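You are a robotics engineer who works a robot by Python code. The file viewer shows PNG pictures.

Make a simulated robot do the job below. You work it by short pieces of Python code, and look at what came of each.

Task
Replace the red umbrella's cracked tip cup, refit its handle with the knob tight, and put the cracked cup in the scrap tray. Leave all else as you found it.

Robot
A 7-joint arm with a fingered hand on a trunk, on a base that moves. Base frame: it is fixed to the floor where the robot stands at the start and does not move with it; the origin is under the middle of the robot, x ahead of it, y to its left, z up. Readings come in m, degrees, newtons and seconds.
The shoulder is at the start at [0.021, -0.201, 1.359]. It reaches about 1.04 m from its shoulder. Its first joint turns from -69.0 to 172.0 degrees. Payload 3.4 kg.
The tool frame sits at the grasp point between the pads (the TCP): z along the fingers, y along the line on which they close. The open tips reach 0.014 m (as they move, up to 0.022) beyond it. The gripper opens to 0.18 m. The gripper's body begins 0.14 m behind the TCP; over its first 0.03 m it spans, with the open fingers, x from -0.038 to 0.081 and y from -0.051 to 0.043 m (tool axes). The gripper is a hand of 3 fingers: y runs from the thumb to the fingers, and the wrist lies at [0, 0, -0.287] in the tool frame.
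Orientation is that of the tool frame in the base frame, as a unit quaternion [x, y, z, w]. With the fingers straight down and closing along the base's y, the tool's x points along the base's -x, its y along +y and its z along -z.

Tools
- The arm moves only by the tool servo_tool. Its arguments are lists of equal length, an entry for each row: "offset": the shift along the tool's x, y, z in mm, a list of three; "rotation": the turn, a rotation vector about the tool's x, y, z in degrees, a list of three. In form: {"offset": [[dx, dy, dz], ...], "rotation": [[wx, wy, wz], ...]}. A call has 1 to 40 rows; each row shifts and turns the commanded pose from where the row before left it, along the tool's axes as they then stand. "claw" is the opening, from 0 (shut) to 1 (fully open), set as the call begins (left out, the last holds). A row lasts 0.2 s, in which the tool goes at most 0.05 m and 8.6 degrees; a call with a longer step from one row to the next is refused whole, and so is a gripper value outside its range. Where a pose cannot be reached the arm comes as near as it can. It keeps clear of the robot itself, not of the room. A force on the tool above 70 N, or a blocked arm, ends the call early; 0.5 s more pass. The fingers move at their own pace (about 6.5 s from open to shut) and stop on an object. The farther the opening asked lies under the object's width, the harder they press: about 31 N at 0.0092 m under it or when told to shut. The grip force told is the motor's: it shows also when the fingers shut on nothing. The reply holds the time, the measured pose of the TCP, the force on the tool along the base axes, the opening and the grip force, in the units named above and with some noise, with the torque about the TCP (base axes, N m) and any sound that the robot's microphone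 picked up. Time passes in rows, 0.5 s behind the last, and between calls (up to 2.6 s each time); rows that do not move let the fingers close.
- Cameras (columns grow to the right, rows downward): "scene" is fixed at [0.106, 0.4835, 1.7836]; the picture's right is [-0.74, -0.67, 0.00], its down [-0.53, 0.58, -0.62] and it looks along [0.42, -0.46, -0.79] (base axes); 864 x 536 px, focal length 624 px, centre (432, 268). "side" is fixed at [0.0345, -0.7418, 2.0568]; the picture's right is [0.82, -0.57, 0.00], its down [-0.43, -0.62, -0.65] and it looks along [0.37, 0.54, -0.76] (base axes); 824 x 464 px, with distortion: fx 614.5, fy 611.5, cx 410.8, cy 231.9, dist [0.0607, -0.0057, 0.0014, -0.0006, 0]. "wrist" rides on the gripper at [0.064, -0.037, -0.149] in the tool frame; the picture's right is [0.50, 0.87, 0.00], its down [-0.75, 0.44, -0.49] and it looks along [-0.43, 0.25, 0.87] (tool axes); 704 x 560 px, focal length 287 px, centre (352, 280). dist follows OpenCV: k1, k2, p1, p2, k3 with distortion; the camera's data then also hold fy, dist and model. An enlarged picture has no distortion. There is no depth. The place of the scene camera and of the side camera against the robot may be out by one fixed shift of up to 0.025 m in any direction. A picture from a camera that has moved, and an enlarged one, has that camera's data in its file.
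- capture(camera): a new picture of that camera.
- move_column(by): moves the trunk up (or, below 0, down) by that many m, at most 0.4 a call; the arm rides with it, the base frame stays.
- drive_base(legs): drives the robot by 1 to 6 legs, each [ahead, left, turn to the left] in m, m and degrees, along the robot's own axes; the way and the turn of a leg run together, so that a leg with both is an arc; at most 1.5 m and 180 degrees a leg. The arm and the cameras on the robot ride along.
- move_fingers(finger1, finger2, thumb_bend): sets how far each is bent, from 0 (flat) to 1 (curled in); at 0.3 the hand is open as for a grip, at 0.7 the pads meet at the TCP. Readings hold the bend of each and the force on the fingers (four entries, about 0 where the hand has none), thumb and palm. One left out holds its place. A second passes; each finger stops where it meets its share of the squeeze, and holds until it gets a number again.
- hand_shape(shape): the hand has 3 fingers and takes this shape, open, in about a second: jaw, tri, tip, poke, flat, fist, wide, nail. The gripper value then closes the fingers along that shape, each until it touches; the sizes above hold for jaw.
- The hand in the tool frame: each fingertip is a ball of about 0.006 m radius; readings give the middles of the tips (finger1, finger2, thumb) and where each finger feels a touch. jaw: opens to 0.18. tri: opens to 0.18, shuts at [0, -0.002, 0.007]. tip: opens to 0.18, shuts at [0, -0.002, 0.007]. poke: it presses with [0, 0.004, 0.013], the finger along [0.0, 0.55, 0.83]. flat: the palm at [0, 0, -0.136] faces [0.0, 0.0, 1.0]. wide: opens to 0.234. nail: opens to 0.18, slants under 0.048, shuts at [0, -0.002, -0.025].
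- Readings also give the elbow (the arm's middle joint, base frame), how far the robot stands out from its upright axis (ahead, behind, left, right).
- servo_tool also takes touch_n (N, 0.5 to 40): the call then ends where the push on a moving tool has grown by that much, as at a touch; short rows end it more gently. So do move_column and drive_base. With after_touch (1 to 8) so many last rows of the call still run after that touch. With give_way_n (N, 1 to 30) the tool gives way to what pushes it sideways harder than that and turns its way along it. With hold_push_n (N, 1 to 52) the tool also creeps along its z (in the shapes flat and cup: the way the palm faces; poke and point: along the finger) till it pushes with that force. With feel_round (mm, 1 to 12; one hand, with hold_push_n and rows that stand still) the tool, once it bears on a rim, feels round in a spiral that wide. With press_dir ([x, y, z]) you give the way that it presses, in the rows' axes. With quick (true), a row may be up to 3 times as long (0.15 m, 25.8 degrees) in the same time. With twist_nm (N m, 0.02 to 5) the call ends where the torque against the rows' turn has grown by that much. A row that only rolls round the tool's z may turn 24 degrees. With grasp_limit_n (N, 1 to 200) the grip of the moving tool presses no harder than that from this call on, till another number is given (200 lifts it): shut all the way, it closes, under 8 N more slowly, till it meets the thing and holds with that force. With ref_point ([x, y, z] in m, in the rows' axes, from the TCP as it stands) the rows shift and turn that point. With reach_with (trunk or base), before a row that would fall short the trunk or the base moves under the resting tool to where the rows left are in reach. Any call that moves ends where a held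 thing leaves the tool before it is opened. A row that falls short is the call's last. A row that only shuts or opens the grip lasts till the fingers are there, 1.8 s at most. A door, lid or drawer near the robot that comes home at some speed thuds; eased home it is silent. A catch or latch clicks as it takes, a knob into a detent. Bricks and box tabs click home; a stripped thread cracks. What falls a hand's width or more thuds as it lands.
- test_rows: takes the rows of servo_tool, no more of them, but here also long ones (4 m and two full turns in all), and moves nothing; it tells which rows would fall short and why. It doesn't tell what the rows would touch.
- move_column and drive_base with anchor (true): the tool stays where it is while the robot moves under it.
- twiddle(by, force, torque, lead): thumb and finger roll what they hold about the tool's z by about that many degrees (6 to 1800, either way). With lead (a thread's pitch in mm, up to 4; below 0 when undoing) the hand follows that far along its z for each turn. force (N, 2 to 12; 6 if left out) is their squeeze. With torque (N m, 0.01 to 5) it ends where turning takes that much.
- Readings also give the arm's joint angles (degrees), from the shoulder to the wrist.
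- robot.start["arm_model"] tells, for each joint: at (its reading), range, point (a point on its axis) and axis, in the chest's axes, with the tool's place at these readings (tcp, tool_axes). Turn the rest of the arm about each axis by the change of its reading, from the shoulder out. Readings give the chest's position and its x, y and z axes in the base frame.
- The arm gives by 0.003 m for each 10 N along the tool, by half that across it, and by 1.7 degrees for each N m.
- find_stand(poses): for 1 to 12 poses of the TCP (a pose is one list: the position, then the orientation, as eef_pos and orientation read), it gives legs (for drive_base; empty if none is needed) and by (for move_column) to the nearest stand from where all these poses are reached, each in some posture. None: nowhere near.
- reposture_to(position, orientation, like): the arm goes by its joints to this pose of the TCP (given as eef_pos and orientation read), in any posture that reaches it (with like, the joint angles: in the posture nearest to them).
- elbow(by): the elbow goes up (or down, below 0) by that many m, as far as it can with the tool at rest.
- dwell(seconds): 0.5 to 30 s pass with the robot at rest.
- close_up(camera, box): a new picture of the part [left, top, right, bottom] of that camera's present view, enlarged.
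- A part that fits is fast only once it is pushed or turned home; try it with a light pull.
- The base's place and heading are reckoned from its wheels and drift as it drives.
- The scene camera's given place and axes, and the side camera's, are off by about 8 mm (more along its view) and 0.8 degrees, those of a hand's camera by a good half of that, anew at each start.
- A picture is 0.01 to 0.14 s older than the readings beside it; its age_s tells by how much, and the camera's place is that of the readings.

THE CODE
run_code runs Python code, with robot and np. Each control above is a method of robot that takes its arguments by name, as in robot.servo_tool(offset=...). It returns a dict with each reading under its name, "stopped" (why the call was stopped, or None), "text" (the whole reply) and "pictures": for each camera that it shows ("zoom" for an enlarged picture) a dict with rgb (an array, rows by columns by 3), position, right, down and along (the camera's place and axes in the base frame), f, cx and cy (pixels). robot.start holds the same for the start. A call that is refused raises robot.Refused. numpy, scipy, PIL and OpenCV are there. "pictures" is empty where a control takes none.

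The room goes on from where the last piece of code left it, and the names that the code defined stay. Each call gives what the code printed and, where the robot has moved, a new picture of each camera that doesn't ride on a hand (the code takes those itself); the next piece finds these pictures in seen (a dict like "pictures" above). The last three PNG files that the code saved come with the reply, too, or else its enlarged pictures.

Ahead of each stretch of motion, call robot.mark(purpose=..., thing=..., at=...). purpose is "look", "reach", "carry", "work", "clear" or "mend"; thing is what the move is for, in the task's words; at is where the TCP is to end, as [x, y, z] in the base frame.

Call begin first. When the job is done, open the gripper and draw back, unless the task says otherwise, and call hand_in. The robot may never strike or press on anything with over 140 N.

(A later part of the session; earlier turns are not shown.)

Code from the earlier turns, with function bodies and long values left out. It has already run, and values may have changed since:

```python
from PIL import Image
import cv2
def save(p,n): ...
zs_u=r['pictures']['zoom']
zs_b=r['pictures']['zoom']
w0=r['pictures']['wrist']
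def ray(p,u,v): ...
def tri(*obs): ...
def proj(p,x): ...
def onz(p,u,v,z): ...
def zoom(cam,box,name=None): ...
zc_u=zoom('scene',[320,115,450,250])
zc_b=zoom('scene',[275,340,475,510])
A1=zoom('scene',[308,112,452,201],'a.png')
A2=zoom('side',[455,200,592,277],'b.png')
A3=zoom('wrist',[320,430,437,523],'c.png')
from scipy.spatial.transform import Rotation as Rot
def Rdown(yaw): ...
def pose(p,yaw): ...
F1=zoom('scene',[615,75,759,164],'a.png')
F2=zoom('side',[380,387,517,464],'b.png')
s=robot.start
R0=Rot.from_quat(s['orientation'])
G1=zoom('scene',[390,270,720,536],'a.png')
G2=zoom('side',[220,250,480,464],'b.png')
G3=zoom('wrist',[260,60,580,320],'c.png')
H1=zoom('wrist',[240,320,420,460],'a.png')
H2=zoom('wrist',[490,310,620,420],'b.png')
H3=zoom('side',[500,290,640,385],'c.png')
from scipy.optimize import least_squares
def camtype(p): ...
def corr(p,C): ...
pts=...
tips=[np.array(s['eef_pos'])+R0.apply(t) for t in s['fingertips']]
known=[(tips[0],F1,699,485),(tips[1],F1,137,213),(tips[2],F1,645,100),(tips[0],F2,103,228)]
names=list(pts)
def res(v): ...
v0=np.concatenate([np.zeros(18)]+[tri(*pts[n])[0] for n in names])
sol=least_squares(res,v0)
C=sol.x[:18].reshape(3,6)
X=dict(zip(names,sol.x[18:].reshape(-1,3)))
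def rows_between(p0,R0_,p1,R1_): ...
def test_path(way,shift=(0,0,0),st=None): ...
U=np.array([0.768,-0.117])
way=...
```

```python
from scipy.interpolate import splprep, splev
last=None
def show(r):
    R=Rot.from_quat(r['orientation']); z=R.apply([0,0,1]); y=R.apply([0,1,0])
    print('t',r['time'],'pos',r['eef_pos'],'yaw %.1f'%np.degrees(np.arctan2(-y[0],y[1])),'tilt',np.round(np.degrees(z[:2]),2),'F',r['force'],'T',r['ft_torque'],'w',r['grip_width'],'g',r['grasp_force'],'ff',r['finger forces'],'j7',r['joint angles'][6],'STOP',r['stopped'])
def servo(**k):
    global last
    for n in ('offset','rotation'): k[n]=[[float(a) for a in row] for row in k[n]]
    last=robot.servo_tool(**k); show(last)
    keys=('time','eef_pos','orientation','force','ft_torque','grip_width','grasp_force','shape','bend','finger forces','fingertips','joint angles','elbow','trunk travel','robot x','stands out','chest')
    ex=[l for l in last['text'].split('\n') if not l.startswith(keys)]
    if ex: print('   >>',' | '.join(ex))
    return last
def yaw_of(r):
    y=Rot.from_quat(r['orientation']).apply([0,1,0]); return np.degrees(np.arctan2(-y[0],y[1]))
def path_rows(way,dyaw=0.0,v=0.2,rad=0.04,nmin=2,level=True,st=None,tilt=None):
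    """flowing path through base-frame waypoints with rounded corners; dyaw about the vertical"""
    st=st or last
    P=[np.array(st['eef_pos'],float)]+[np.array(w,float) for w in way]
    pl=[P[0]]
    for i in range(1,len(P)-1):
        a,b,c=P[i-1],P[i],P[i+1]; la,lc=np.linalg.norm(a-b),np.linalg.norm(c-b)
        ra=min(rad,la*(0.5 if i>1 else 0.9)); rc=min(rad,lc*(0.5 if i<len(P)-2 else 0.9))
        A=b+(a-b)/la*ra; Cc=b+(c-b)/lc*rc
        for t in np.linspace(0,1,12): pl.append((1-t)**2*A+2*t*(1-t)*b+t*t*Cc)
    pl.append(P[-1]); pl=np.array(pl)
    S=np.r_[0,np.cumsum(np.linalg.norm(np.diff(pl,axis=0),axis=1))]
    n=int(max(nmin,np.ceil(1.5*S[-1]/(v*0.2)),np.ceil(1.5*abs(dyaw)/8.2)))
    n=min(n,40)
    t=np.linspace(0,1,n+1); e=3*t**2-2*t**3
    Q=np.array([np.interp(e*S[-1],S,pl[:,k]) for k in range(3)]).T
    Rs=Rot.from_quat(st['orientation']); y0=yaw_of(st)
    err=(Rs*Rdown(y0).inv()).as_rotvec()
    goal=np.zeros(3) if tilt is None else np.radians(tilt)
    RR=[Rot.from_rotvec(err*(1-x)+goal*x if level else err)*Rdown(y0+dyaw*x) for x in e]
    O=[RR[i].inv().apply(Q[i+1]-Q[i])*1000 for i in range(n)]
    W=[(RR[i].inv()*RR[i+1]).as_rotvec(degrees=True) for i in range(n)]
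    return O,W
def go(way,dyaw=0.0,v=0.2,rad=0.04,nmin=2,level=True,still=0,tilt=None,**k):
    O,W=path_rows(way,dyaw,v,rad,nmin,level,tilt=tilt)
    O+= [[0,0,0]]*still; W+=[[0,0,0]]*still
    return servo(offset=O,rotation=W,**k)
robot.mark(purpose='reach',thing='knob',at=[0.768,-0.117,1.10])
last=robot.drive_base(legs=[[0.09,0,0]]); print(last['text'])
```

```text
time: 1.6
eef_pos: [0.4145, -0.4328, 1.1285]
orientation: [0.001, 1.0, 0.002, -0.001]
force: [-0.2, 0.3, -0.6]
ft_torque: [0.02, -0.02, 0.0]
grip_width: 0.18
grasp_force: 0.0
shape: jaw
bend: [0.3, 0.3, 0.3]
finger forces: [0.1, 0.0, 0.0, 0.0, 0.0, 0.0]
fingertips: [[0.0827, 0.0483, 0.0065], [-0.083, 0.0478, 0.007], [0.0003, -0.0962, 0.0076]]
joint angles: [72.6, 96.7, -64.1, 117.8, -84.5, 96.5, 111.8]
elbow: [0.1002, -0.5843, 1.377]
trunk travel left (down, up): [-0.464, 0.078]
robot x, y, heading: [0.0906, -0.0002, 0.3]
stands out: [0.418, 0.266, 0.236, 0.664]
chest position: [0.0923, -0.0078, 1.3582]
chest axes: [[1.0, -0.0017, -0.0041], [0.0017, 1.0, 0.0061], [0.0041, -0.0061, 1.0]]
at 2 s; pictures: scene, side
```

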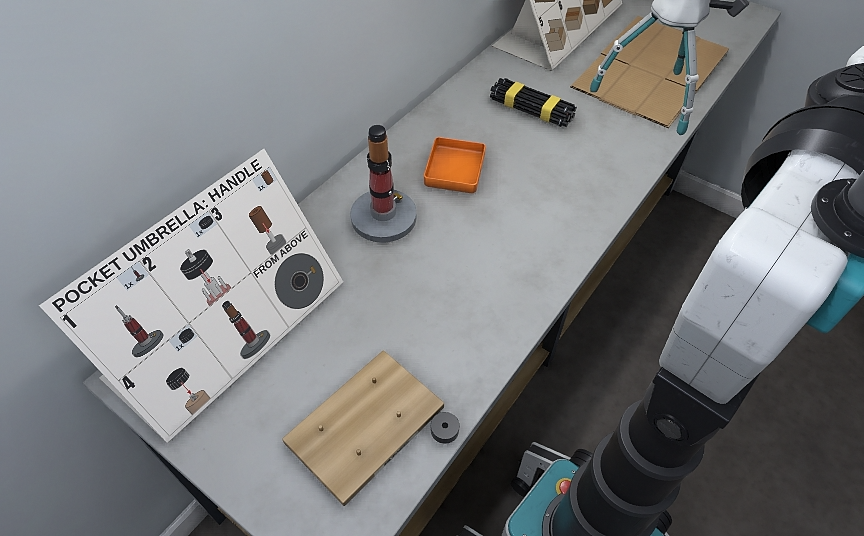

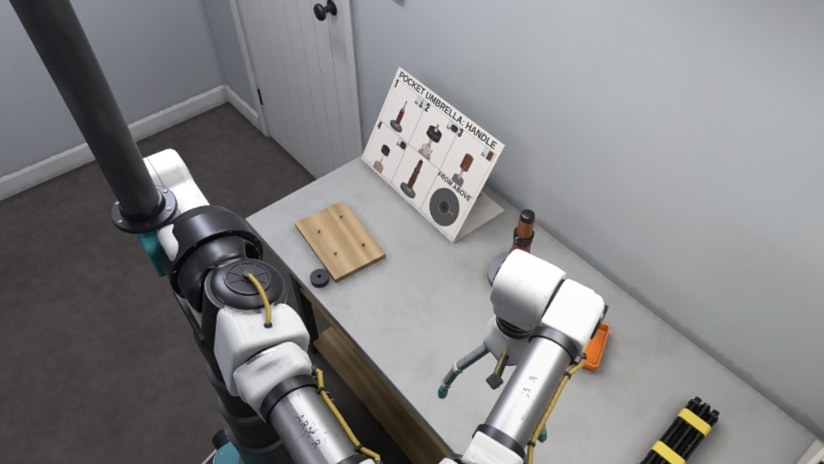

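```python
w1=robot.capture(camera='wrist')['pictures']['wrist']; st1=last
robot.mark(purpose='reach',thing='knob',at=[0.768,-0.117,1.09])
last=robot.hand_shape(shape='tri'); show(last); print(last['fingertips'])
go([[0.768,-0.117,1.09]],dyaw=-30,v=0.2,claw=0.34)
print(last['text']); st2=last
w2=robot.capture(camera='wrist')['pictures']['wrist']; save(w2,'a.png')
B1=zoom('scene',[305,70,449,159],'b.png'); B2=zoom('side',[460,165,597,242],'c.png')
```

```text
t 2.5 pos [0.4147, -0.4329, 1.1284] yaw -0.1 tilt [-0.11  0.23] F [-1.0, 0.6, 0.8] T [0.0, -0.03, 0.01] w 0.18 g 0.1 ff [0.1, 0.1, 0.1, 0.0, 0.0, 0.1] j7 111.8 STOP None
[[0.0827, 0.0483, 0.0065], [-0.083, 0.0478, 0.007], [0.0003, -0.0962, 0.0076]]
t 7.3 pos [0.7662, -0.1142, 1.0905] yaw -29.8 tilt [-0.28 -0.16] F [0.0, -0.3, 0.5] T [-0.02, 0.02, 0.01] w 0.0616 g 0.2 ff [0.1, 0.0, 0.0, 0.0, 0.0, 0.1] j7 150.1 STOP None
   >> joints allow a turn about the tool's z of: [20.0, -320.0]
time: 7.3
eef_pos: [0.7662, -0.1142, 1.0905]
orientation: [0.257, 0.966, -0.002, -0.002]
force: [0.0, -0.3, 0.5]
ft_torque: [-0.02, 0.02, 0.01]
grip_width: 0.0616
grasp_force: 0.2
shape: tri
bend: [0.56, 0.56, 0.57]
finger forces: [0.1, 0.0, 0.0, 0.0, 0.0, 0.1]
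fingertips: [[0.0321, 0.019, 0.0065], [-0.0323, 0.0188, 0.0069], [0.0007, -0.0364, 0.0073]]
joint angles: [83.9, 21.9, -70.5, 54.7, -105.2, 100.6, 150.1]
elbow: [0.4776, -0.3184, 1.327]
joints allow a turn about the tool's z of: [20.0, -320.0]
trunk travel left (down, up): [-0.464, 0.078]
robot x, y, heading: [0.0906, -0.0003, 0.3]
stands out: [0.761, 0.265, 0.237, 0.403]
chest position: [0.0955, -0.0041, 1.3556]
chest axes: [[1.0, -0.0018, -0.0072], [0.0018, 1.0, 0.0033], [0.0072, -0.0033, 1.0]]
at 7 s; pictures: scene, side, a.png, b.png, c.png
```

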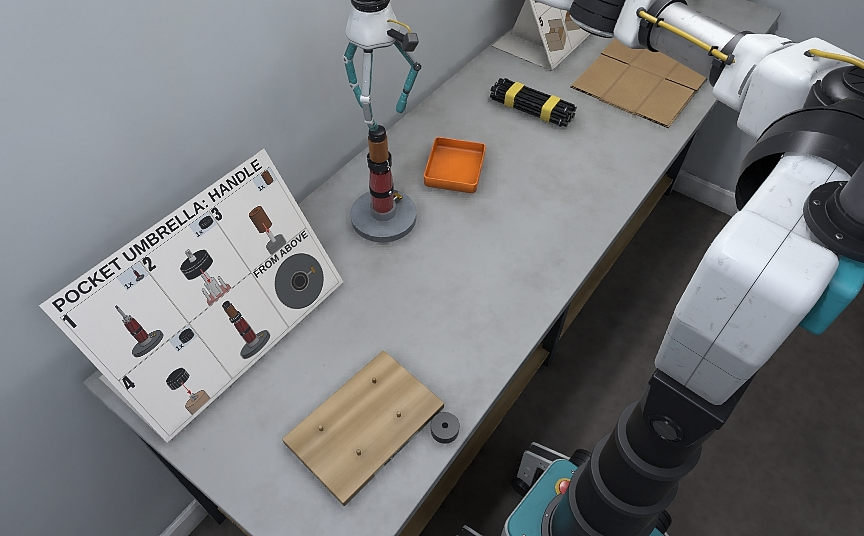

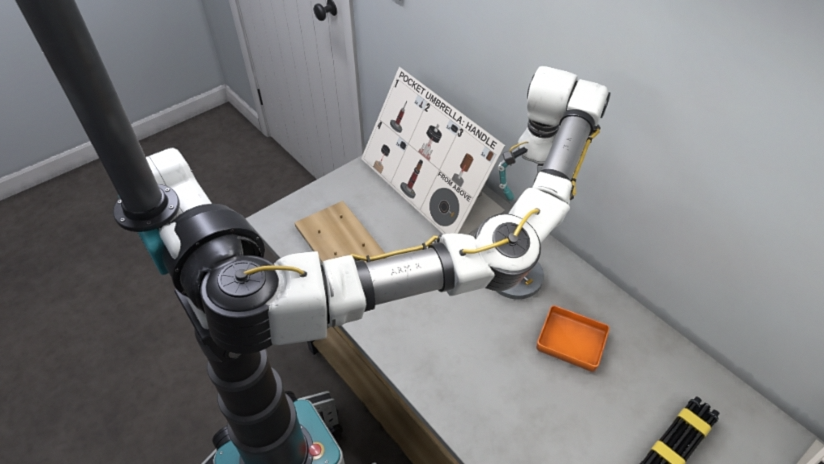

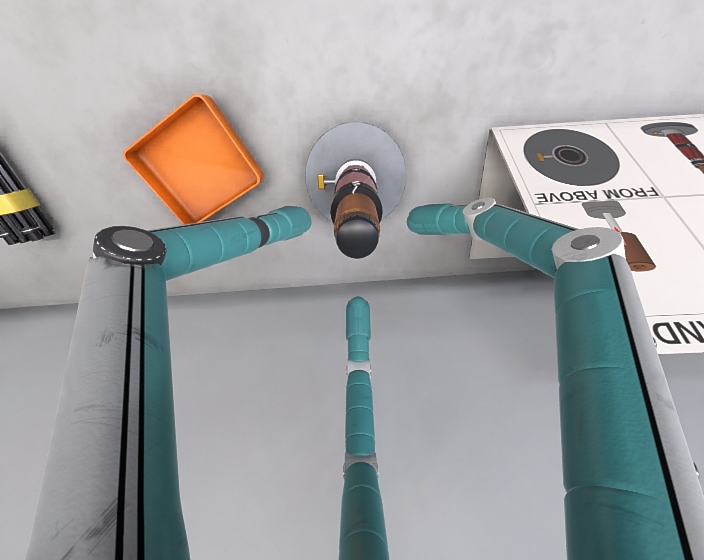

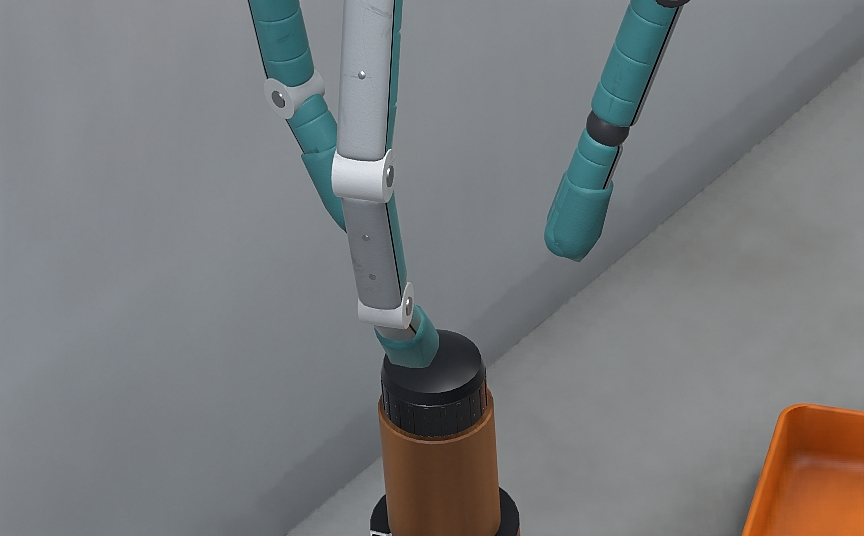

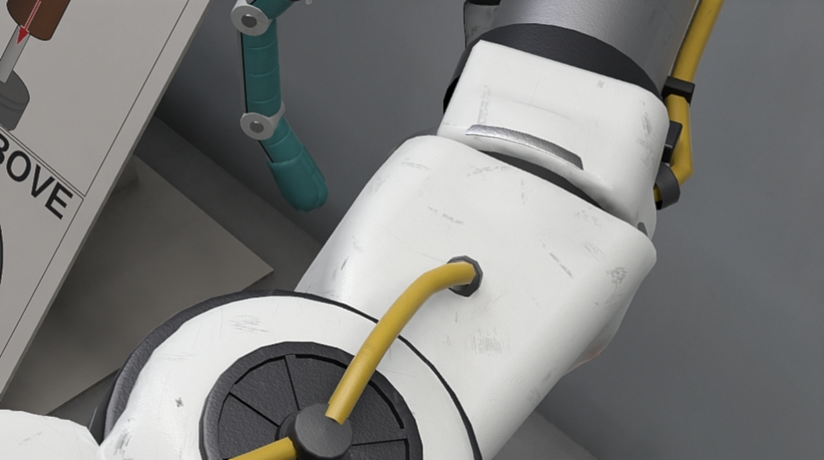

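```python
W2=zoom('wrist',[265,175,450,322],'a.png')
W2b=zoom('wrist',[110,80,420,260],'b.png')
def tipsw(st): 
    R=Rot.from_quat(st['orientation']); return [np.array(st['eef_pos'])+R.apply(t) for t in st['fingertips']]
for t in tipsw(st2): print(t,proj(W2,t),proj(corr(W2,C),t),proj(corr(B1,C),t),proj(corr(B2,C),t))
print({k:v for k,v in W2.items() if k!='rgb'})
```

```text
[ 0.7478 -0.0818  1.084 ] [538.2593 210.3626] [567.069  162.0597] [384.301  343.8916] [317.4839 185.7017]
[ 0.8035 -0.114   1.0834] [322.7209 514.0304] [340.8951 480.0962] [329.5638 212.0242] [489.0781 175.6856]
[ 0.7475 -0.1455  1.0834] [112.2019 205.2195] [125.9011 156.8821] [538.6216 242.36  ] [433.073  291.7715]
{'position': array([ 0.6928, -0.1124,  1.2402]), 'right': array([-0.0037,  1.    , -0.0032]), 'down': array([0.8723, 0.0047, 0.4889]), 'along': array([ 0.4889, -0.0009, -0.8723]), 'f': 1092.8, 'cx': 331.1, 'cy': 399.9, 'age_s': 0.095}
at 7 s; pictures: a.png, b.png
```

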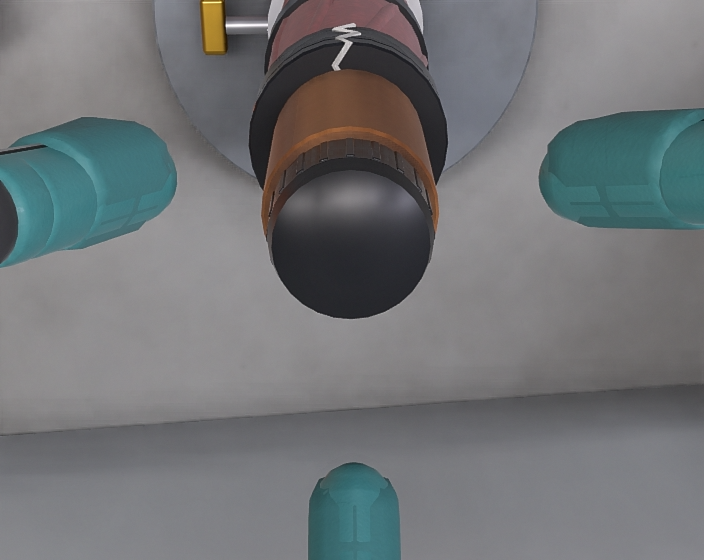

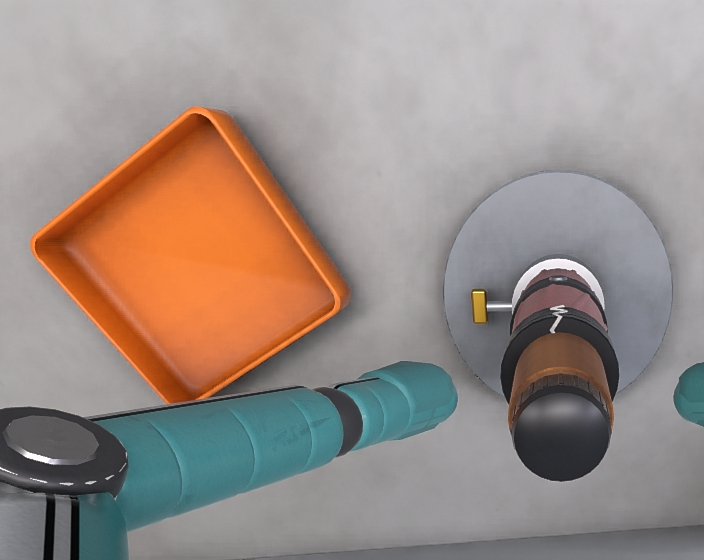

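```python
pts['tA'].append((W2b,33,245)); pts['tB'].append((W2b,197,109)); pts['tC'].append((W2b,338,301))
pts['snap'].append((W2b,558,279)); pts['crack'].append((W2,355,24))
pts['crack2']=[(A1,473,289),(A2,387,218),(W2,339,70)]
pts['card'].append((w2,469.5,258))
del pts['knob']
t2=tipsw(st2)
known=[(tips[0],F1,699,485,8),(tips[1],F1,137,213,8),(tips[2],F1,645,100,8),(tips[0],F2,103,228,8),(tips[1],H1,459,206,5),
 (t2[0],W2,579,182,4),(t2[1],W2,353,498,4),(t2[2],W2,137,178,4),(t2[2],B1,566,238,5),(t2[0],B1,415,346,6),(t2[0],B2,309,192,5)]
circ={
'dome':[(W2,352,318),(W2,272,240),(W2,432,240),(W2,352,170),(A1,414,77),(A1,365,110),(A1,464,110),(A1,416,141),(A2,440,55),(A2,398,84),(A2,479,86),(A2,436,112)],
'htop':[(W2,352,128),(W2,262,215),(W2,439,215),(A1,418,191),(A1,360,152),(A1,476,150),(A2,430,146),(A2,385,110),(A2,480,118)],
'ctop':[(W2,350,41),(W2,249,140),(W2,447,140),(A1,428,320),(A1,352,272),(A1,501,268),(A2,412,241),(A2,355,195),(A2,477,203)],
'base':[(W2b,558,171),(W2b,444,290),(W2b,672,290),(zc_u,296,385),(zc_u,556,388),(zc_u,428,485),(zs_u,252,315),(zs_u,495,328),(zs_u,370,418)],
}
cinit={'dome':(1.045,0.015),'htop':(1.025,0.018),'ctop':(0.975,0.024),'base':(0.82,0.07)}
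names=list(pts); cn=list(circ)
def res2(v):
    C=v[:18].reshape(3,6);ax=v[18:20];cz=v[20:20+2*len(cn)].reshape(-1,2);X=dict(zip(names,v[20+2*len(cn):].reshape(-1,3)));r=[]
    cache={}
    def cp(p):
        if id(p) not in cache: cache[id(p)]=corr(p,C)
        return cache[id(p)]
    for n in names:
        for p,u,w in pts[n]:
            sg=4 if any(p is q for q in (H1,H2,A3)) else 2
            r+=list((proj(cp(p),X[n])-[u,w])/sg)
    for x,p,u,w,sg in known: r+=list((proj(cp(p),x)-[u,w])/sg)
    for n,(z,rad) in zip(cn,cz):
        for p,u,w in circ[n]: r.append((np.linalg.norm(onz(cp(p),u,w,z)[:2]-ax)-rad)/(0.001 if n=='base' else 0.0005))
    for i,(a,b) in enumerate([(0.012,0.6),(0.012,0.6),(0.003,0.35)]):
        r+=list(C[i,:3]/a)+list(np.degrees(C[i,3:])/b)
    for g in (['pegFR','pegNR','pegNL','pegFL'],['cNR','cFR','cFL','cNL'],['tA','tB','tC','tD']):
        z=np.array([X[n][2] for n in g]); r+=list((z-z.mean())/0.0007)
    return np.array(r)
def solve():
    global C,X,U,CZ
    v0=np.concatenate([np.zeros(18),[0.768,-0.117]]+[cinit[n] for n in cn]+[tri(*pts[n])[0] for n in names])
    sol=least_squares(res2,v0,loss='soft_l1',x_scale=0.001);v=sol.x
    C=v[:18].reshape(3,6);U=v[18:20];CZ=dict(zip(cn,v[20:20+2*len(cn)].reshape(-1,2)));X=dict(zip(names,v[20+2*len(cn):].reshape(-1,3)))
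    print(sol.cost,len(sol.fun),C[:,:3],np.degrees(C[:,3:]));print('axis',U,CZ)
    for n in names: print(n,X[n])
    for x,p,u,w,sg in known: print(proj(corr(p,C),x)-[u,w],end=' ')
solve()
def hz(p,u,w,rad,ax=None):
    ax=U if ax is None else ax
    o,d=ray(corr(p,C),u,w); a=d[:2]@d[:2]; b=2*d[:2]@(o[:2]-ax); c=(o[:2]-ax)@(o[:2]-ax)-rad**2
    t=(-b-np.sqrt(b*b-4*a*c))/(2*a); return (o+t*d)[2]
print('\nribs top',hz(A1,416,153,0.0158),'ribs bottom',hz(A1,417,184,0.0158),'handle bottom',hz(A1,427,304,0.0175),'cup bottom',hz(A1,431,362,0.0235),'table',hz(zc_u,428,507,CZ['base'][1]))
```

```text
460.9620535301833 195 [[-0.0037  0.0013 -0.0189]
 [-0.003  -0.0146 -0.0069]
 [-0.0047  0.0007  0.0061]] [[-0.6699  0.4312 -0.0488]
 [-0.134  -0.3256  0.4032]
 [-0.8183 -0.0603 -0.092 ]]
axis [ 0.7754 -0.1138] {'dome': array([1.0403, 0.0151]), 'htop': array([1.0235, 0.018 ]), 'ctop': array([0.9749, 0.024 ]), 'base': array([0.8173, 0.0699])}
pegFR [0.5063 0.1819 0.8303]
pegNR [0.4317 0.1989 0.8303]
pegNL [0.4341 0.2889 0.8304]
pegFL [0.5094 0.3018 0.8304]
cup [0.3621 0.1611 0.8209]
cNR [0.3906 0.1307 0.8177]
cFR [0.539  0.127  0.8178]
cFL [0.5446 0.3563 0.8178]
cNL [0.3956 0.3588 0.8178]
snap [ 0.751  -0.114   0.8919]
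tA [ 0.8425 -0.3602  0.8277]
tB [ 0.7443 -0.4169  0.8273]
tC [ 0.7437 -0.2435  0.8267]
tD [ 0.7767 -0.2434  0.8274]
card [0.9025 0.0756 0.8029]
crack [ 0.751  -0.1125  0.9568]
crack2 [ 0.7577 -0.1164  0.9753]
[-7.8355 -3.8036] [7.7045 0.5502] [2.8869 6.8748] [ 2.7776 -7.819 ] [-2.1485 -5.1054] [2.3579 0.579 ] [-1.7652  0.2404] [ 0.3312 -1.3823] [-1.4942  0.0179] [-2.3201 -7.1951] [2.2086 0.5186] 
ribs top 1.0363653540657474 ribs bottom 1.02406182801702 handle bottom 0.9758801003050259 cup bottom 0.9563614930463386 table 0.7999248096190525
at 7 s; pictures: none, as the robot has not moved
```

```python
for n in ('tA','tB','tC'): pts[n].pop()
pts['tB'].append((W2b,33,245)); pts['tC'].append((W2b,197,109)); pts['tD'].append((W2b,338,301))
solve()
print('\nribs top',hz(A1,416,153,0.0158),'ribs bottom',hz(A1,417,184,0.0158),'handle bottom',hz(A1,427,304,0.0175),'cup bottom',hz(A1,431,362,0.0235),'table',hz(zc_u,428,507,CZ['base'][1]))
print(hz(W2,352,158,0.016),hz(W2,352,140,0.016),hz(W2,350,70,0.018))
```

```text
21.127111838617566 195 [[-0.0052  0.0046 -0.017 ]
 [-0.0036 -0.0137 -0.005 ]
 [-0.0047  0.0005  0.0061]] [[-0.4768  0.5099 -0.055 ]
 [-0.0909 -0.2921  0.3465]
 [-0.8392 -0.0773 -0.0118]]
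axis [ 0.7752 -0.1137] {'dome': array([1.0409, 0.0151]), 'htop': array([1.0241, 0.018 ]), 'ctop': array([0.9757, 0.0239]), 'base': array([0.8186, 0.0697])}
pegFR [0.5066 0.1813 0.8309]
pegNR [0.4322 0.1984 0.8309]
pegNL [0.4345 0.2882 0.831 ]
pegFL [0.5097 0.301  0.8309]
cup [0.3628 0.1606 0.8212]
cNR [0.3912 0.1303 0.8183]
cFR [0.5393 0.1265 0.8184]
cFL [0.5448 0.3554 0.8184]
cNL [0.3961 0.3579 0.8184]
snap [ 0.7509 -0.1141  0.8928]
tA [ 0.8426 -0.3595  0.8299]
tB [ 0.7441 -0.417   0.8297]
tC [ 0.6765 -0.3026  0.8298]
tD [ 0.775  -0.2443  0.8301]
card [0.9029 0.0757 0.8032]
crack [ 0.7509 -0.1126  0.9574]
crack2 [ 0.7575 -0.1164  0.9761]
[-5.6321 -3.8247] [8.9519 1.2307] [3.6618 8.243 ] [ 1.4055 -6.1113] [-1.5599 -5.1132] [2.0267 0.5958] [-1.5691  0.4009] [ 0.0922 -0.7192] [-1.4087  0.7499] [-2.3146 -6.8405] [2.5573 1.0523] 
ribs top 1.0368934137845134 ribs bottom 1.0246432266718064 handle bottom 0.9766838649754072 cup bottom 0.9572519992164585 table 0.801470041140721
1.0370069284869594 1.0257055683924106 0.9774797376808002
at 7 s; pictures: none, as the robot has not moved
```

```python
robot.mark(purpose='reach',thing='knob',at=[0.7752,-0.1137,1.039])
go([[U[0],U[1],1.065],[U[0],U[1],1.039]],v=0.06,rad=0.015,claw=0.044/0.18)
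print(last['fingertips']); st3=last
W3=zoom('wrist',[275,190,440,321],'a.png'); B3=zoom('scene',[305,90,449,179],'b.png')
def overlay(p,circles,name,points=()):
    im=p['rgb'].copy(); q=corr(p,C)
    for (x,y,z,r) in circles:
        for a in np.linspace(0,2*np.pi,36,endpoint=False):
            u=proj(q,[x+r*np.cos(a),y+r*np.sin(a),z]); cv2.circle(im,(int(round(u[0])),int(round(u[1]))),1,(255,255,0),-1)
    for x in points:
        u=proj(q,x); d=(np.array(x)-q['position'])@q['along']; cv2.circle(im,(int(round(u[0])),int(round(u[1]))),int(0.006*q['f']/d),(255,0,0),1)
    Image.fromarray(im).save(name)
cs=[(*U,*CZ[n]) for n in ('dome','htop','ctop')]
overlay(W3,cs,'a.png',tipsw(last)); overlay(B3,cs,'b.png',tipsw(last))
```

```text
t 9.2 pos [0.777, -0.1133, 1.0401] yaw -29.8 tilt [ 0.41 -0.23] F [0.1, -0.1, -0.3] T [0.01, -0.03, 0.01] w 0.0439 g 0.0 ff [0.1, 0.1, 0.0, 0.0, 0.0, 0.1] j7 148.7 STOP None
   >> joints allow a turn about the tool's z of: [20.0, -320.0]
[[0.0238, 0.0141, 0.0078], [-0.0251, 0.013, 0.0074], [-0.0001, -0.0281, 0.007]]
at 9 s; pictures: scene, side, a.png, b.png
```

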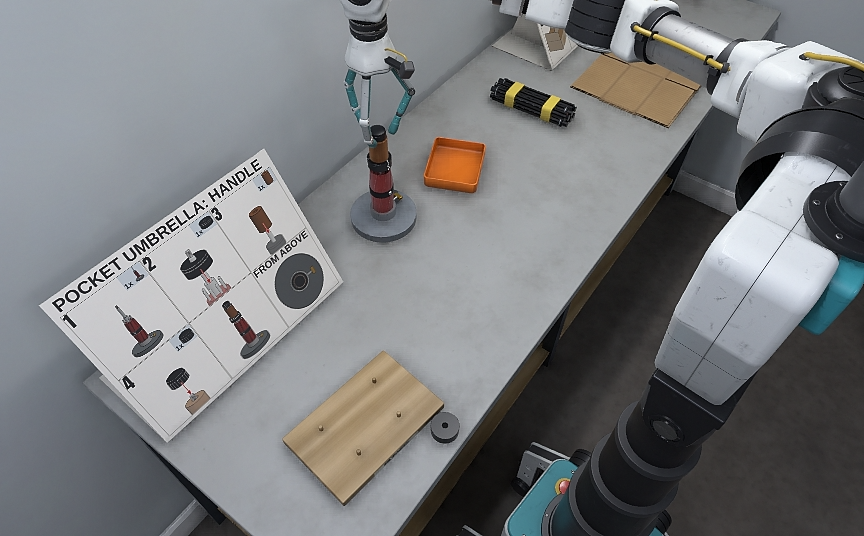

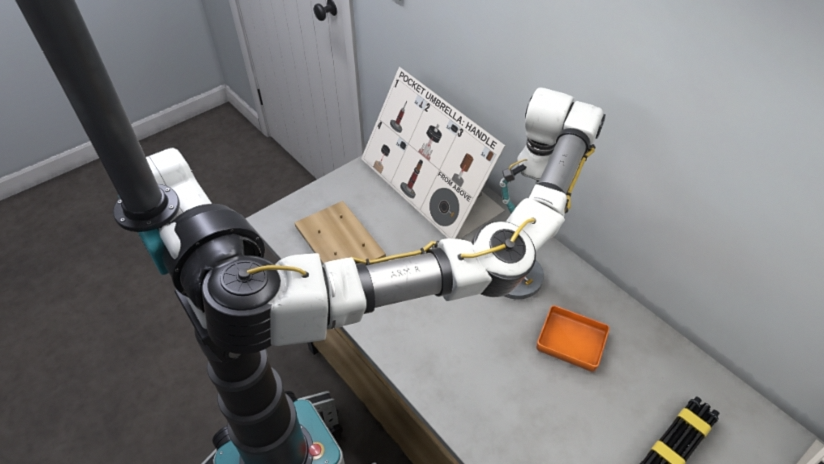

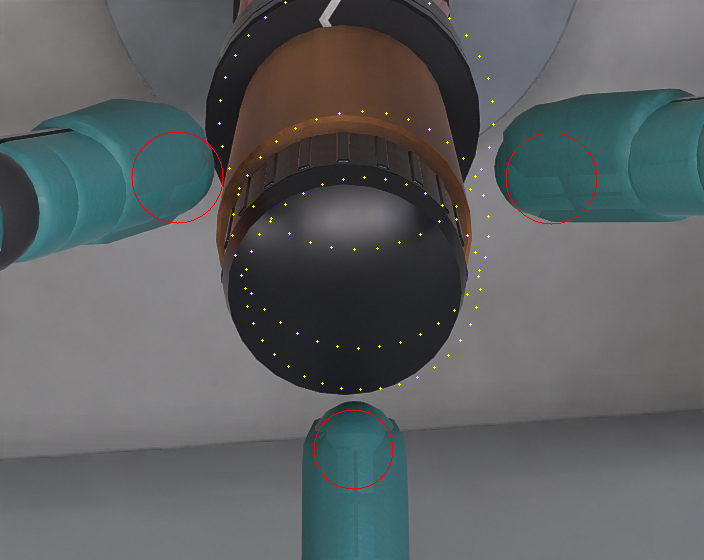

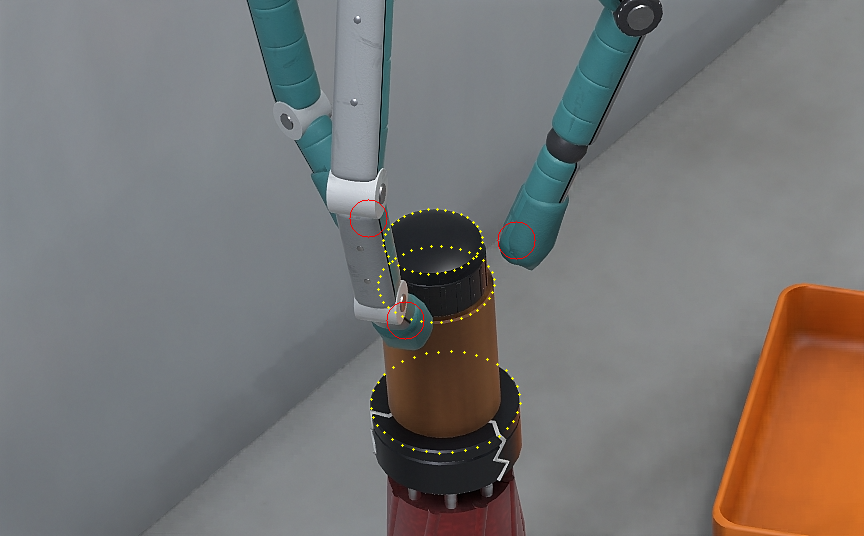

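```python
ps=[robot.capture(camera='wrist') for i in range(4)]
for r in ps:
    p=r['pictures']['wrist']; print(p['position'],p['along'],p['right'],r.get('eef_pos'))
for st,p in ((s,w0),(st1,w1),(st2,w2),(st3,W3)):
    R=Rot.from_quat(st['orientation']).inv()
    print(R.apply(p['position']-st['eef_pos']),R.apply(p['right']),R.apply(p['down']),R.apply(p['along']))
```

```text
[ 0.7022 -0.1126  1.1879] [ 0.496  -0.0033 -0.8684] [-0.0024  1.     -0.0052] None
[ 0.7022 -0.1126  1.1879] [ 0.496  -0.0033 -0.8684] [-0.0024  1.     -0.0052] None
[ 0.7022 -0.1126  1.1879] [ 0.496  -0.0033 -0.8684] [-0.0024  1.     -0.0052] None
[ 0.7022 -0.1126  1.1879] [ 0.496  -0.0033 -0.8684] [-0.0024  1.     -0.0052] None
[ 0.064  -0.0358 -0.1499] [0.5012 0.8654 0.0006] [-0.7544  0.4373 -0.4893] [-0.4237  0.2448  0.8721]
[ 0.0646 -0.0344 -0.1496] [0.5011 0.8654 0.0022] [-0.7529  0.4373 -0.4919] [-0.4265  0.2448  0.8707]
[ 0.065  -0.0356 -0.1493] [0.5001 0.866  0.0004] [-0.7533  0.4351 -0.4932] [-0.4272  0.2464  0.8699]
[ 0.064  -0.0365 -0.1483] [0.499  0.8666 0.0012] [-0.7553  0.4358 -0.4896] [-0.4249  0.2435  0.872 ]
at 9 s; pictures: none, as the robot has not moved
```

```python
def nudge(d_mm,n=2,still=0,dyaw=0.0,**k):
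    R=Rdown(yaw_of(last)); O=[];W=[]
    for i in range(n):
        O.append(R.inv().apply(np.array(d_mm,float)/n)); W.append([0,0,-dyaw/n]); R=Rot.from_euler('z',dyaw/n,degrees=True)*R
    return servo(offset=O+[[0,0,0]]*still,rotation=W+[[0,0,0]]*still,**k)
def tipc(st=None):
    T=np.array((st or last)['fingertips']); A=np.c_[2*T[:,:2],np.ones(3)]; c=np.linalg.solve(A,(T[:,:2]**2).sum(1))
    return np.round(np.array([c[0],c[1],T[:,2].mean(),np.sqrt(c[2]+c[0]**2+c[1]**2)])*1000,2)
nudge([0,-1.2,-0.3],n=2,still=5,claw=0.029/0.18)
print(last['text'],tipc())
W4=zoom('wrist',[275,190,440,321],'a.png'); B4=zoom('scene',[305,90,449,179],'b.png'); st4=last
```

```text
t 11.3 pos [0.7772, -0.1142, 1.0387] yaw -29.8 tilt [ 0.41 -0.23] F [0.8, 0.5, -0.9] T [0.01, -0.02, 0.01] w 0.0312 g 6.9 ff [5.2, 5.2, 0.0, 0.1, 5.5, 0.0] j7 148.6 STOP None
   >> mean force: [0.27, 0.2, 0.18] | touch: [[0.0133, 0.0074, 0.006], [-0.0131, 0.0075, 0.0061], [0.0009, -0.0159, 0.0061]] | joints allow a turn about the tool's z of: [20.0, -320.0]
time: 11.3
eef_pos: [0.7772, -0.1142, 1.0387]
orientation: [0.257, 0.966, -0.001, 0.004]
force: [0.8, 0.5, -0.9]
mean force: [0.27, 0.2, 0.18]
ft_torque: [0.01, -0.02, 0.01]
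grip_width: 0.0312
grasp_force: 6.9
shape: tri
bend: [0.64, 0.64, 0.63]
finger forces: [5.2, 5.2, 0.0, 0.1, 5.5, 0.0]
fingertips: [[0.0168, 0.01, 0.0059], [-0.0169, 0.0101, 0.0063], [-0.0002, -0.0203, 0.0051]]
touch: [[0.0133, 0.0074, 0.006], [-0.0131, 0.0075, 0.0061], [0.0009, -0.0159, 0.0061]]
joint angles: [80.4, 21.2, -71.6, 52.5, -106.9, 95.6, 148.6]
elbow: [0.4746, -0.3128, 1.3063]
joints allow a turn about the tool's z of: [20.0, -320.0]
trunk travel left (down, up): [-0.464, 0.078]
robot x, y, heading: [0.0906, -0.0003, 0.3]
stands out: [0.764, 0.265, 0.237, 0.397]
chest position: [0.0958, -0.0041, 1.3556]
chest axes: [[1.0, -0.0018, -0.0075], [0.0019, 1.0, 0.0033], [0.0075, -0.0033, 1.0]] [-0.08 -0.45  5.77 19.85]
at 11 s; pictures: scene, side, a.png, b.png
```

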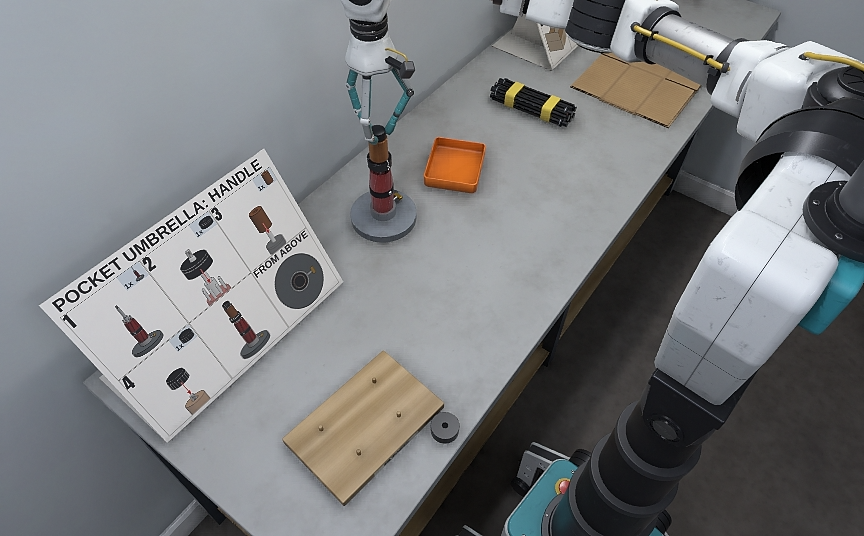

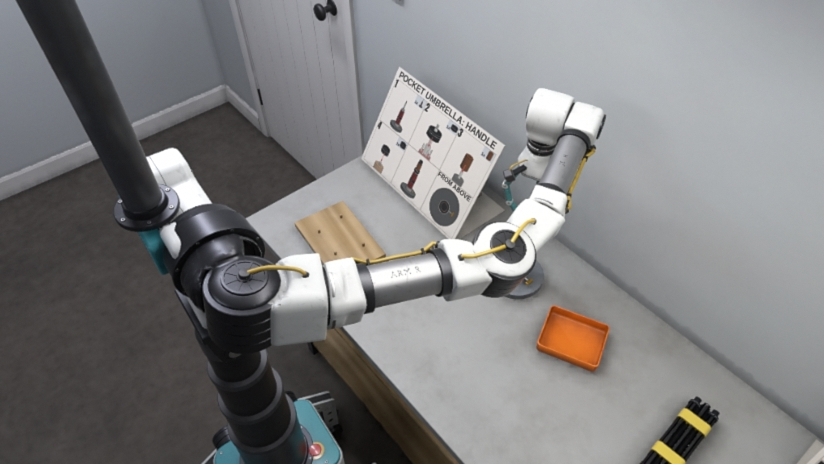

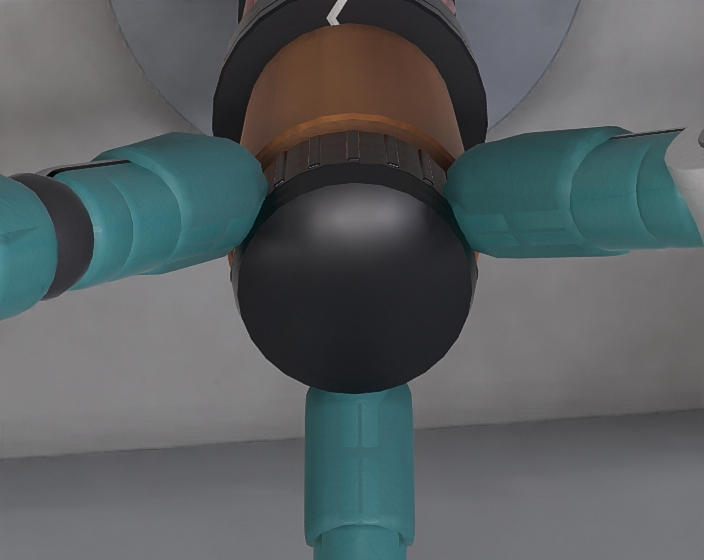

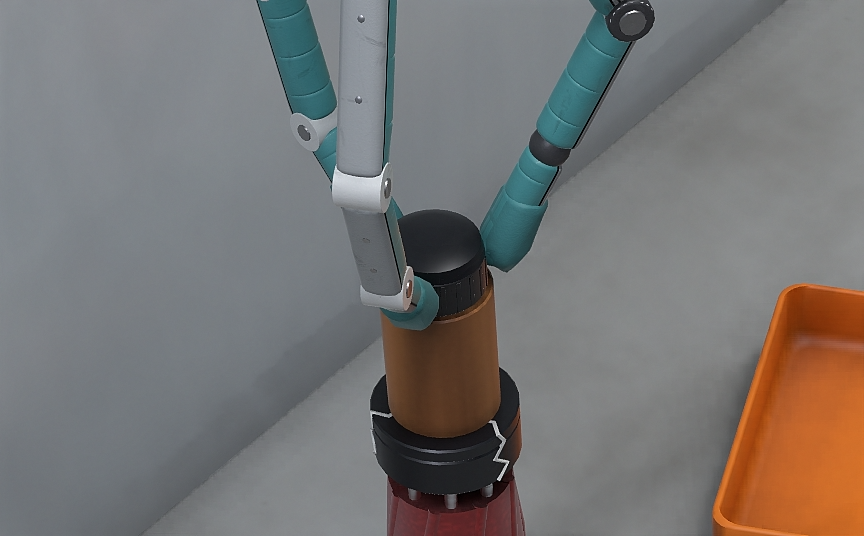

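```python
robot.mark(purpose='work',thing='knob',at=[0.777,-0.114,1.04])
def roll(deg,n,dz=0.0,still=0,pre=0,ease=True,**k):
    """turn about the tool's z; deg>0 is anticlockwise from above; dz in mm upward"""
    t=np.linspace(0,1,n+1); e=(0.5*t+0.5*(3*t**2-2*t**3)) if ease else t; d=np.diff(e)
    Z=[[0,0,0]]
    return servo(offset=Z*pre+[[0,0,-dz*x] for x in d]+Z*still,rotation=Z*pre+[[0,0,-deg*x] for x in d]+Z*still,**k)
roll(6,3,pre=4,ease=False,claw=0.024/0.18); print(tipc())
roll(14,4,ease=False,still=2); print(tipc())
W5=zoom('wrist',[275,150,440,321],'a.png'); B5=zoom('scene',[320,115,450,250],'b.png')
```

```text
t 13.4 pos [0.7772, -0.1158, 1.0382] yaw -24.5 tilt [0.41 0.26] F [0.9, 0.7, 0.9] T [0.03, 0.01, -0.08] w 0.0314 g 25.5 ff [21.9, 22.6, 0.0, 0.1, 23.9, 0.0] j7 143.1 STOP None
   >> touch: [[0.0131, 0.0082, 0.0054], [-0.013, 0.0071, 0.0062], [0.0008, -0.0158, 0.0053]] | joints allow a turn about the tool's z of: [30.0, -310.0]
[ 0.69 -0.08  5.7  18.75]
t 14.8 pos [0.7773, -0.1156, 1.0384] yaw -10.0 tilt [0.38 0.43] F [2.9, -1.0, -0.1] T [0.02, -0.01, -0.01] w 0.0313 g 24.9 ff [22.3, 21.8, 0.0, 0.0, 24.7, 0.1] j7 129.0 STOP None
   >> mean force: [3.14, -1.08, -0.3] | touch: [[0.0126, 0.0081, 0.0056], [-0.0139, 0.0084, 0.006], [0.0013, -0.0161, 0.0048]] | joints allow a turn about the tool's z of: [40.0, -300.0]
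[ 0.37 -0.24  6.2  18.47]
at 15 s; pictures: scene, side, a.png, b.png
```

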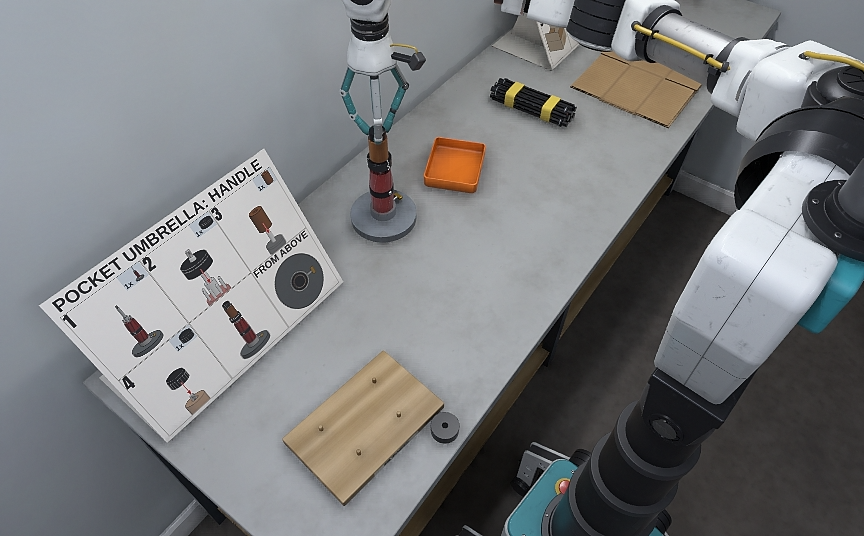

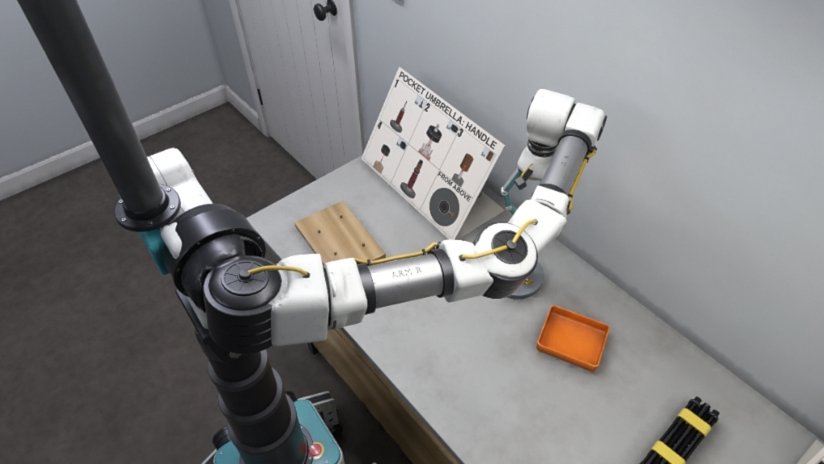

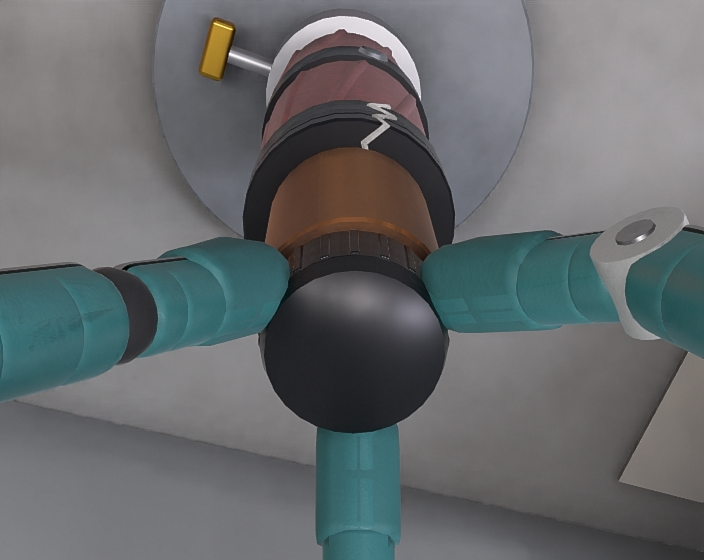

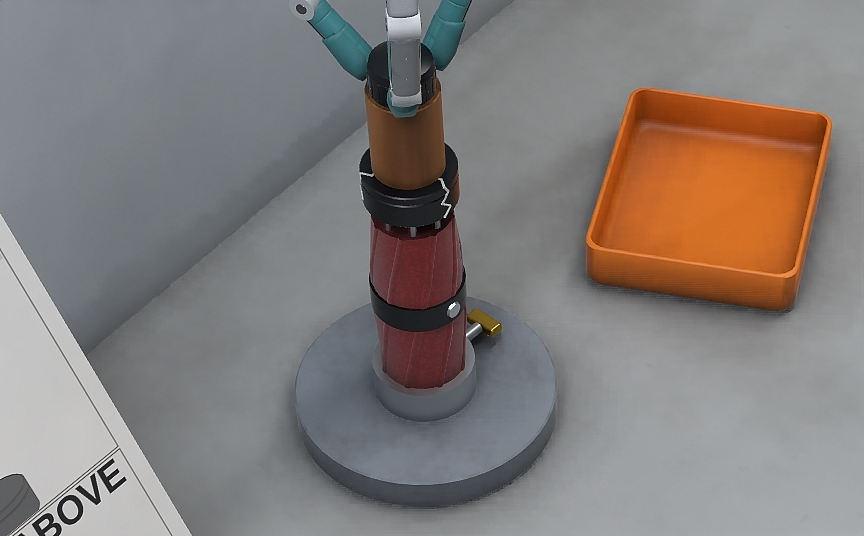

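```python
roll(285,16,dz=1.6,still=3,claw=0.0285/0.18); print(tipc()); st5=last
W6=zoom('wrist',[275,190,440,321],'a.png'); B6=zoom('scene',[305,90,449,179],'b.png')
```

```text
t 19.1 pos [0.7778, -0.1162, 1.0403] yaw -84.9 tilt [0.48 0.18] F [3.3, -0.7, -0.6] T [-0.04, -0.02, -0.07] w 0.0308 g 9.2 ff [7.3, 7.2, 0.0, 0.1, 6.1, 0.1] j7 -155.1 STOP None
   >> mean force: [3.12, -1.38, -0.53] | touch: [[0.0142, 0.0076, 0.0059], [-0.0135, 0.0077, 0.0052], [0.0019, -0.0158, 0.0056]] | joints allow a turn about the tool's z of: [330.0, -10.0]
[ 0.61 -0.75  6.67 19.68]
at 19 s; pictures: scene, side, a.png, b.png
```

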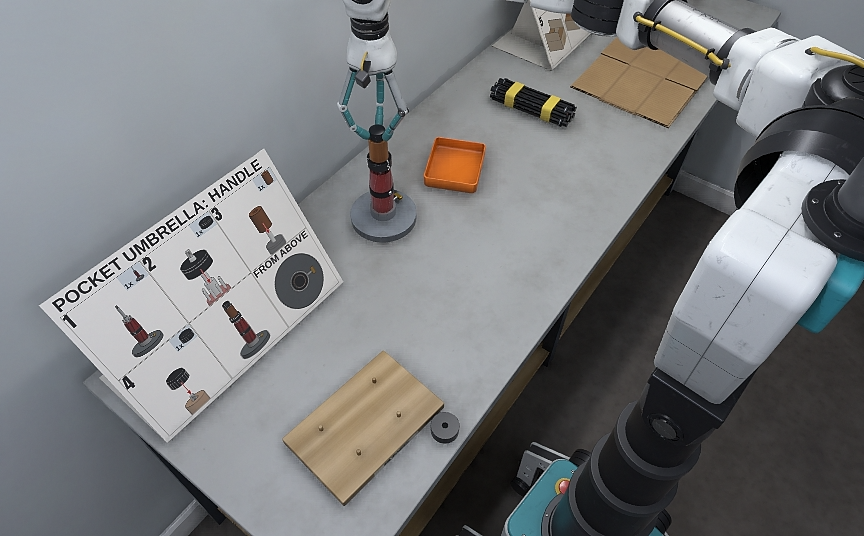

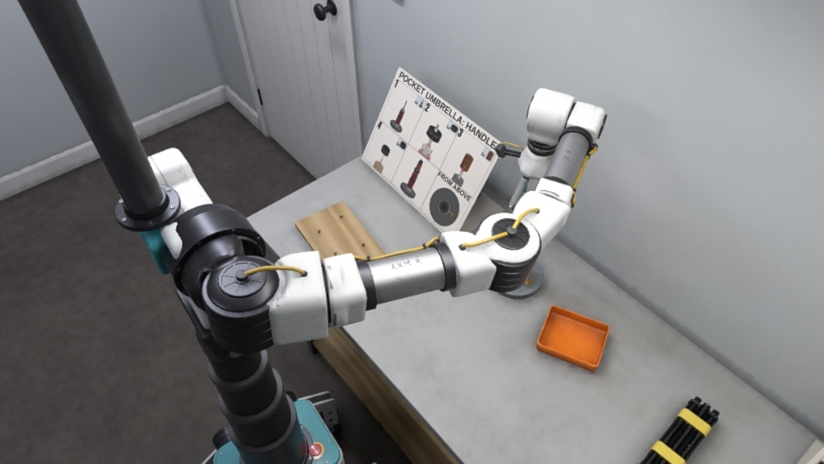

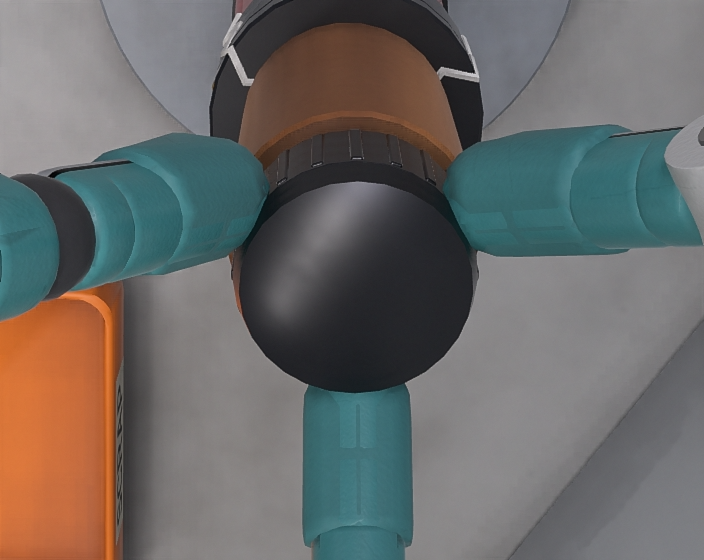

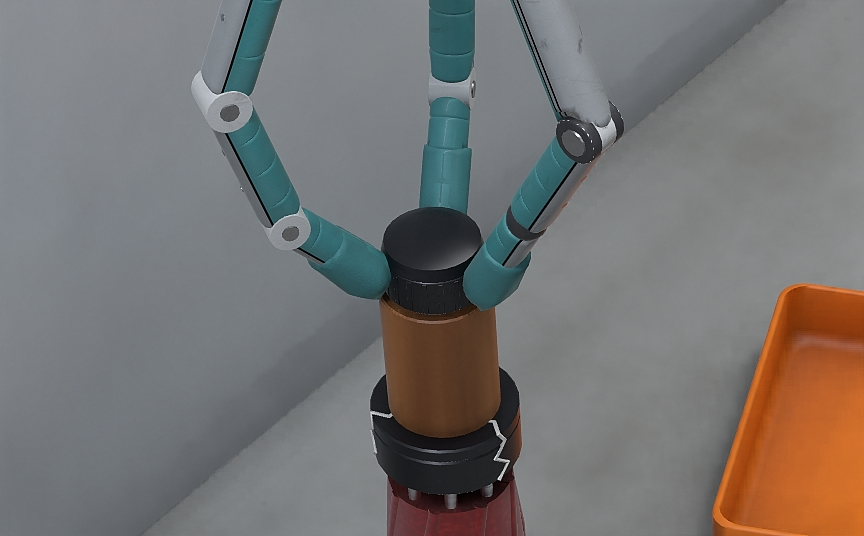

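```python
def roll2(deg,n,d=(0,0,0),still=0,pre=0,**k):
    """roll about tool z (deg>0 anticlockwise from above) with a base-frame shift d in mm"""
    t=np.linspace(0,1,n+1); e=0.6*t+0.4*(3*t**2-2*t**3); de=np.diff(e); y=yaw_of(last); Z=[[0,0,0]]
    O=[[0,0,-d[2]*x] for x in de]; W=[[0,0,-deg*x] for x in de]
    P=[Rdown(y).inv().apply([d[0]/pre,d[1]/pre,0])]*pre if pre else []
    return servo(offset=P+O+Z*still,rotation=Z*pre+W+Z*still,**k)
total=305
roll2(-310,16,d=(0.4,-0.2,-0.55),pre=2,claw=0.041/0.18)
roll2(310,16,d=(0,0,1.08+1.4),pre=4,still=3,claw=0.0285/0.18); total+=310
print(total,last['mean force'],tipc())
W6=zoom('wrist',[275,190,440,321],'a.png'); B7=zoom('scene',[305,90,449,179],'b.png')
```

```text
t 24.0 pos [0.7765, -0.117, 1.041] yaw -35.0 tilt [0.36 0.01] F [0.3, -0.3, -0.4] T [0.02, -0.01, -0.05] w 0.0405 g 0.1 ff [0.0, 0.1, 0.0, 0.0, 0.0, 0.0] j7 154.1 STOP None
   >> joints allow a turn about the tool's z of: [20.0, -320.0]
t 29.5 pos [0.7766, -0.1162, 1.0431] yaw -85.1 tilt [0.49 0.02] F [0.7, -0.9, 0.0] T [-0.01, 0.0, -0.03] w 0.0305 g 2.2 ff [0.9, 1.8, 0.0, 0.0, 0.4, 0.0] j7 -155.2 STOP None
   >> mean force: [0.04, -1.32, -0.04] | touch: [[0.0133, 0.0067, 0.0067], [-0.0133, 0.0077, 0.0071], [-0.0002, -0.0146, 0.005]] | joints allow a turn about the tool's z of: [330.0, -10.0]
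615 [0.04, -1.32, -0.04] [-0.67 -0.69  7.2  20.71]
at 30 s; pictures: scene, side, a.png, b.png
```

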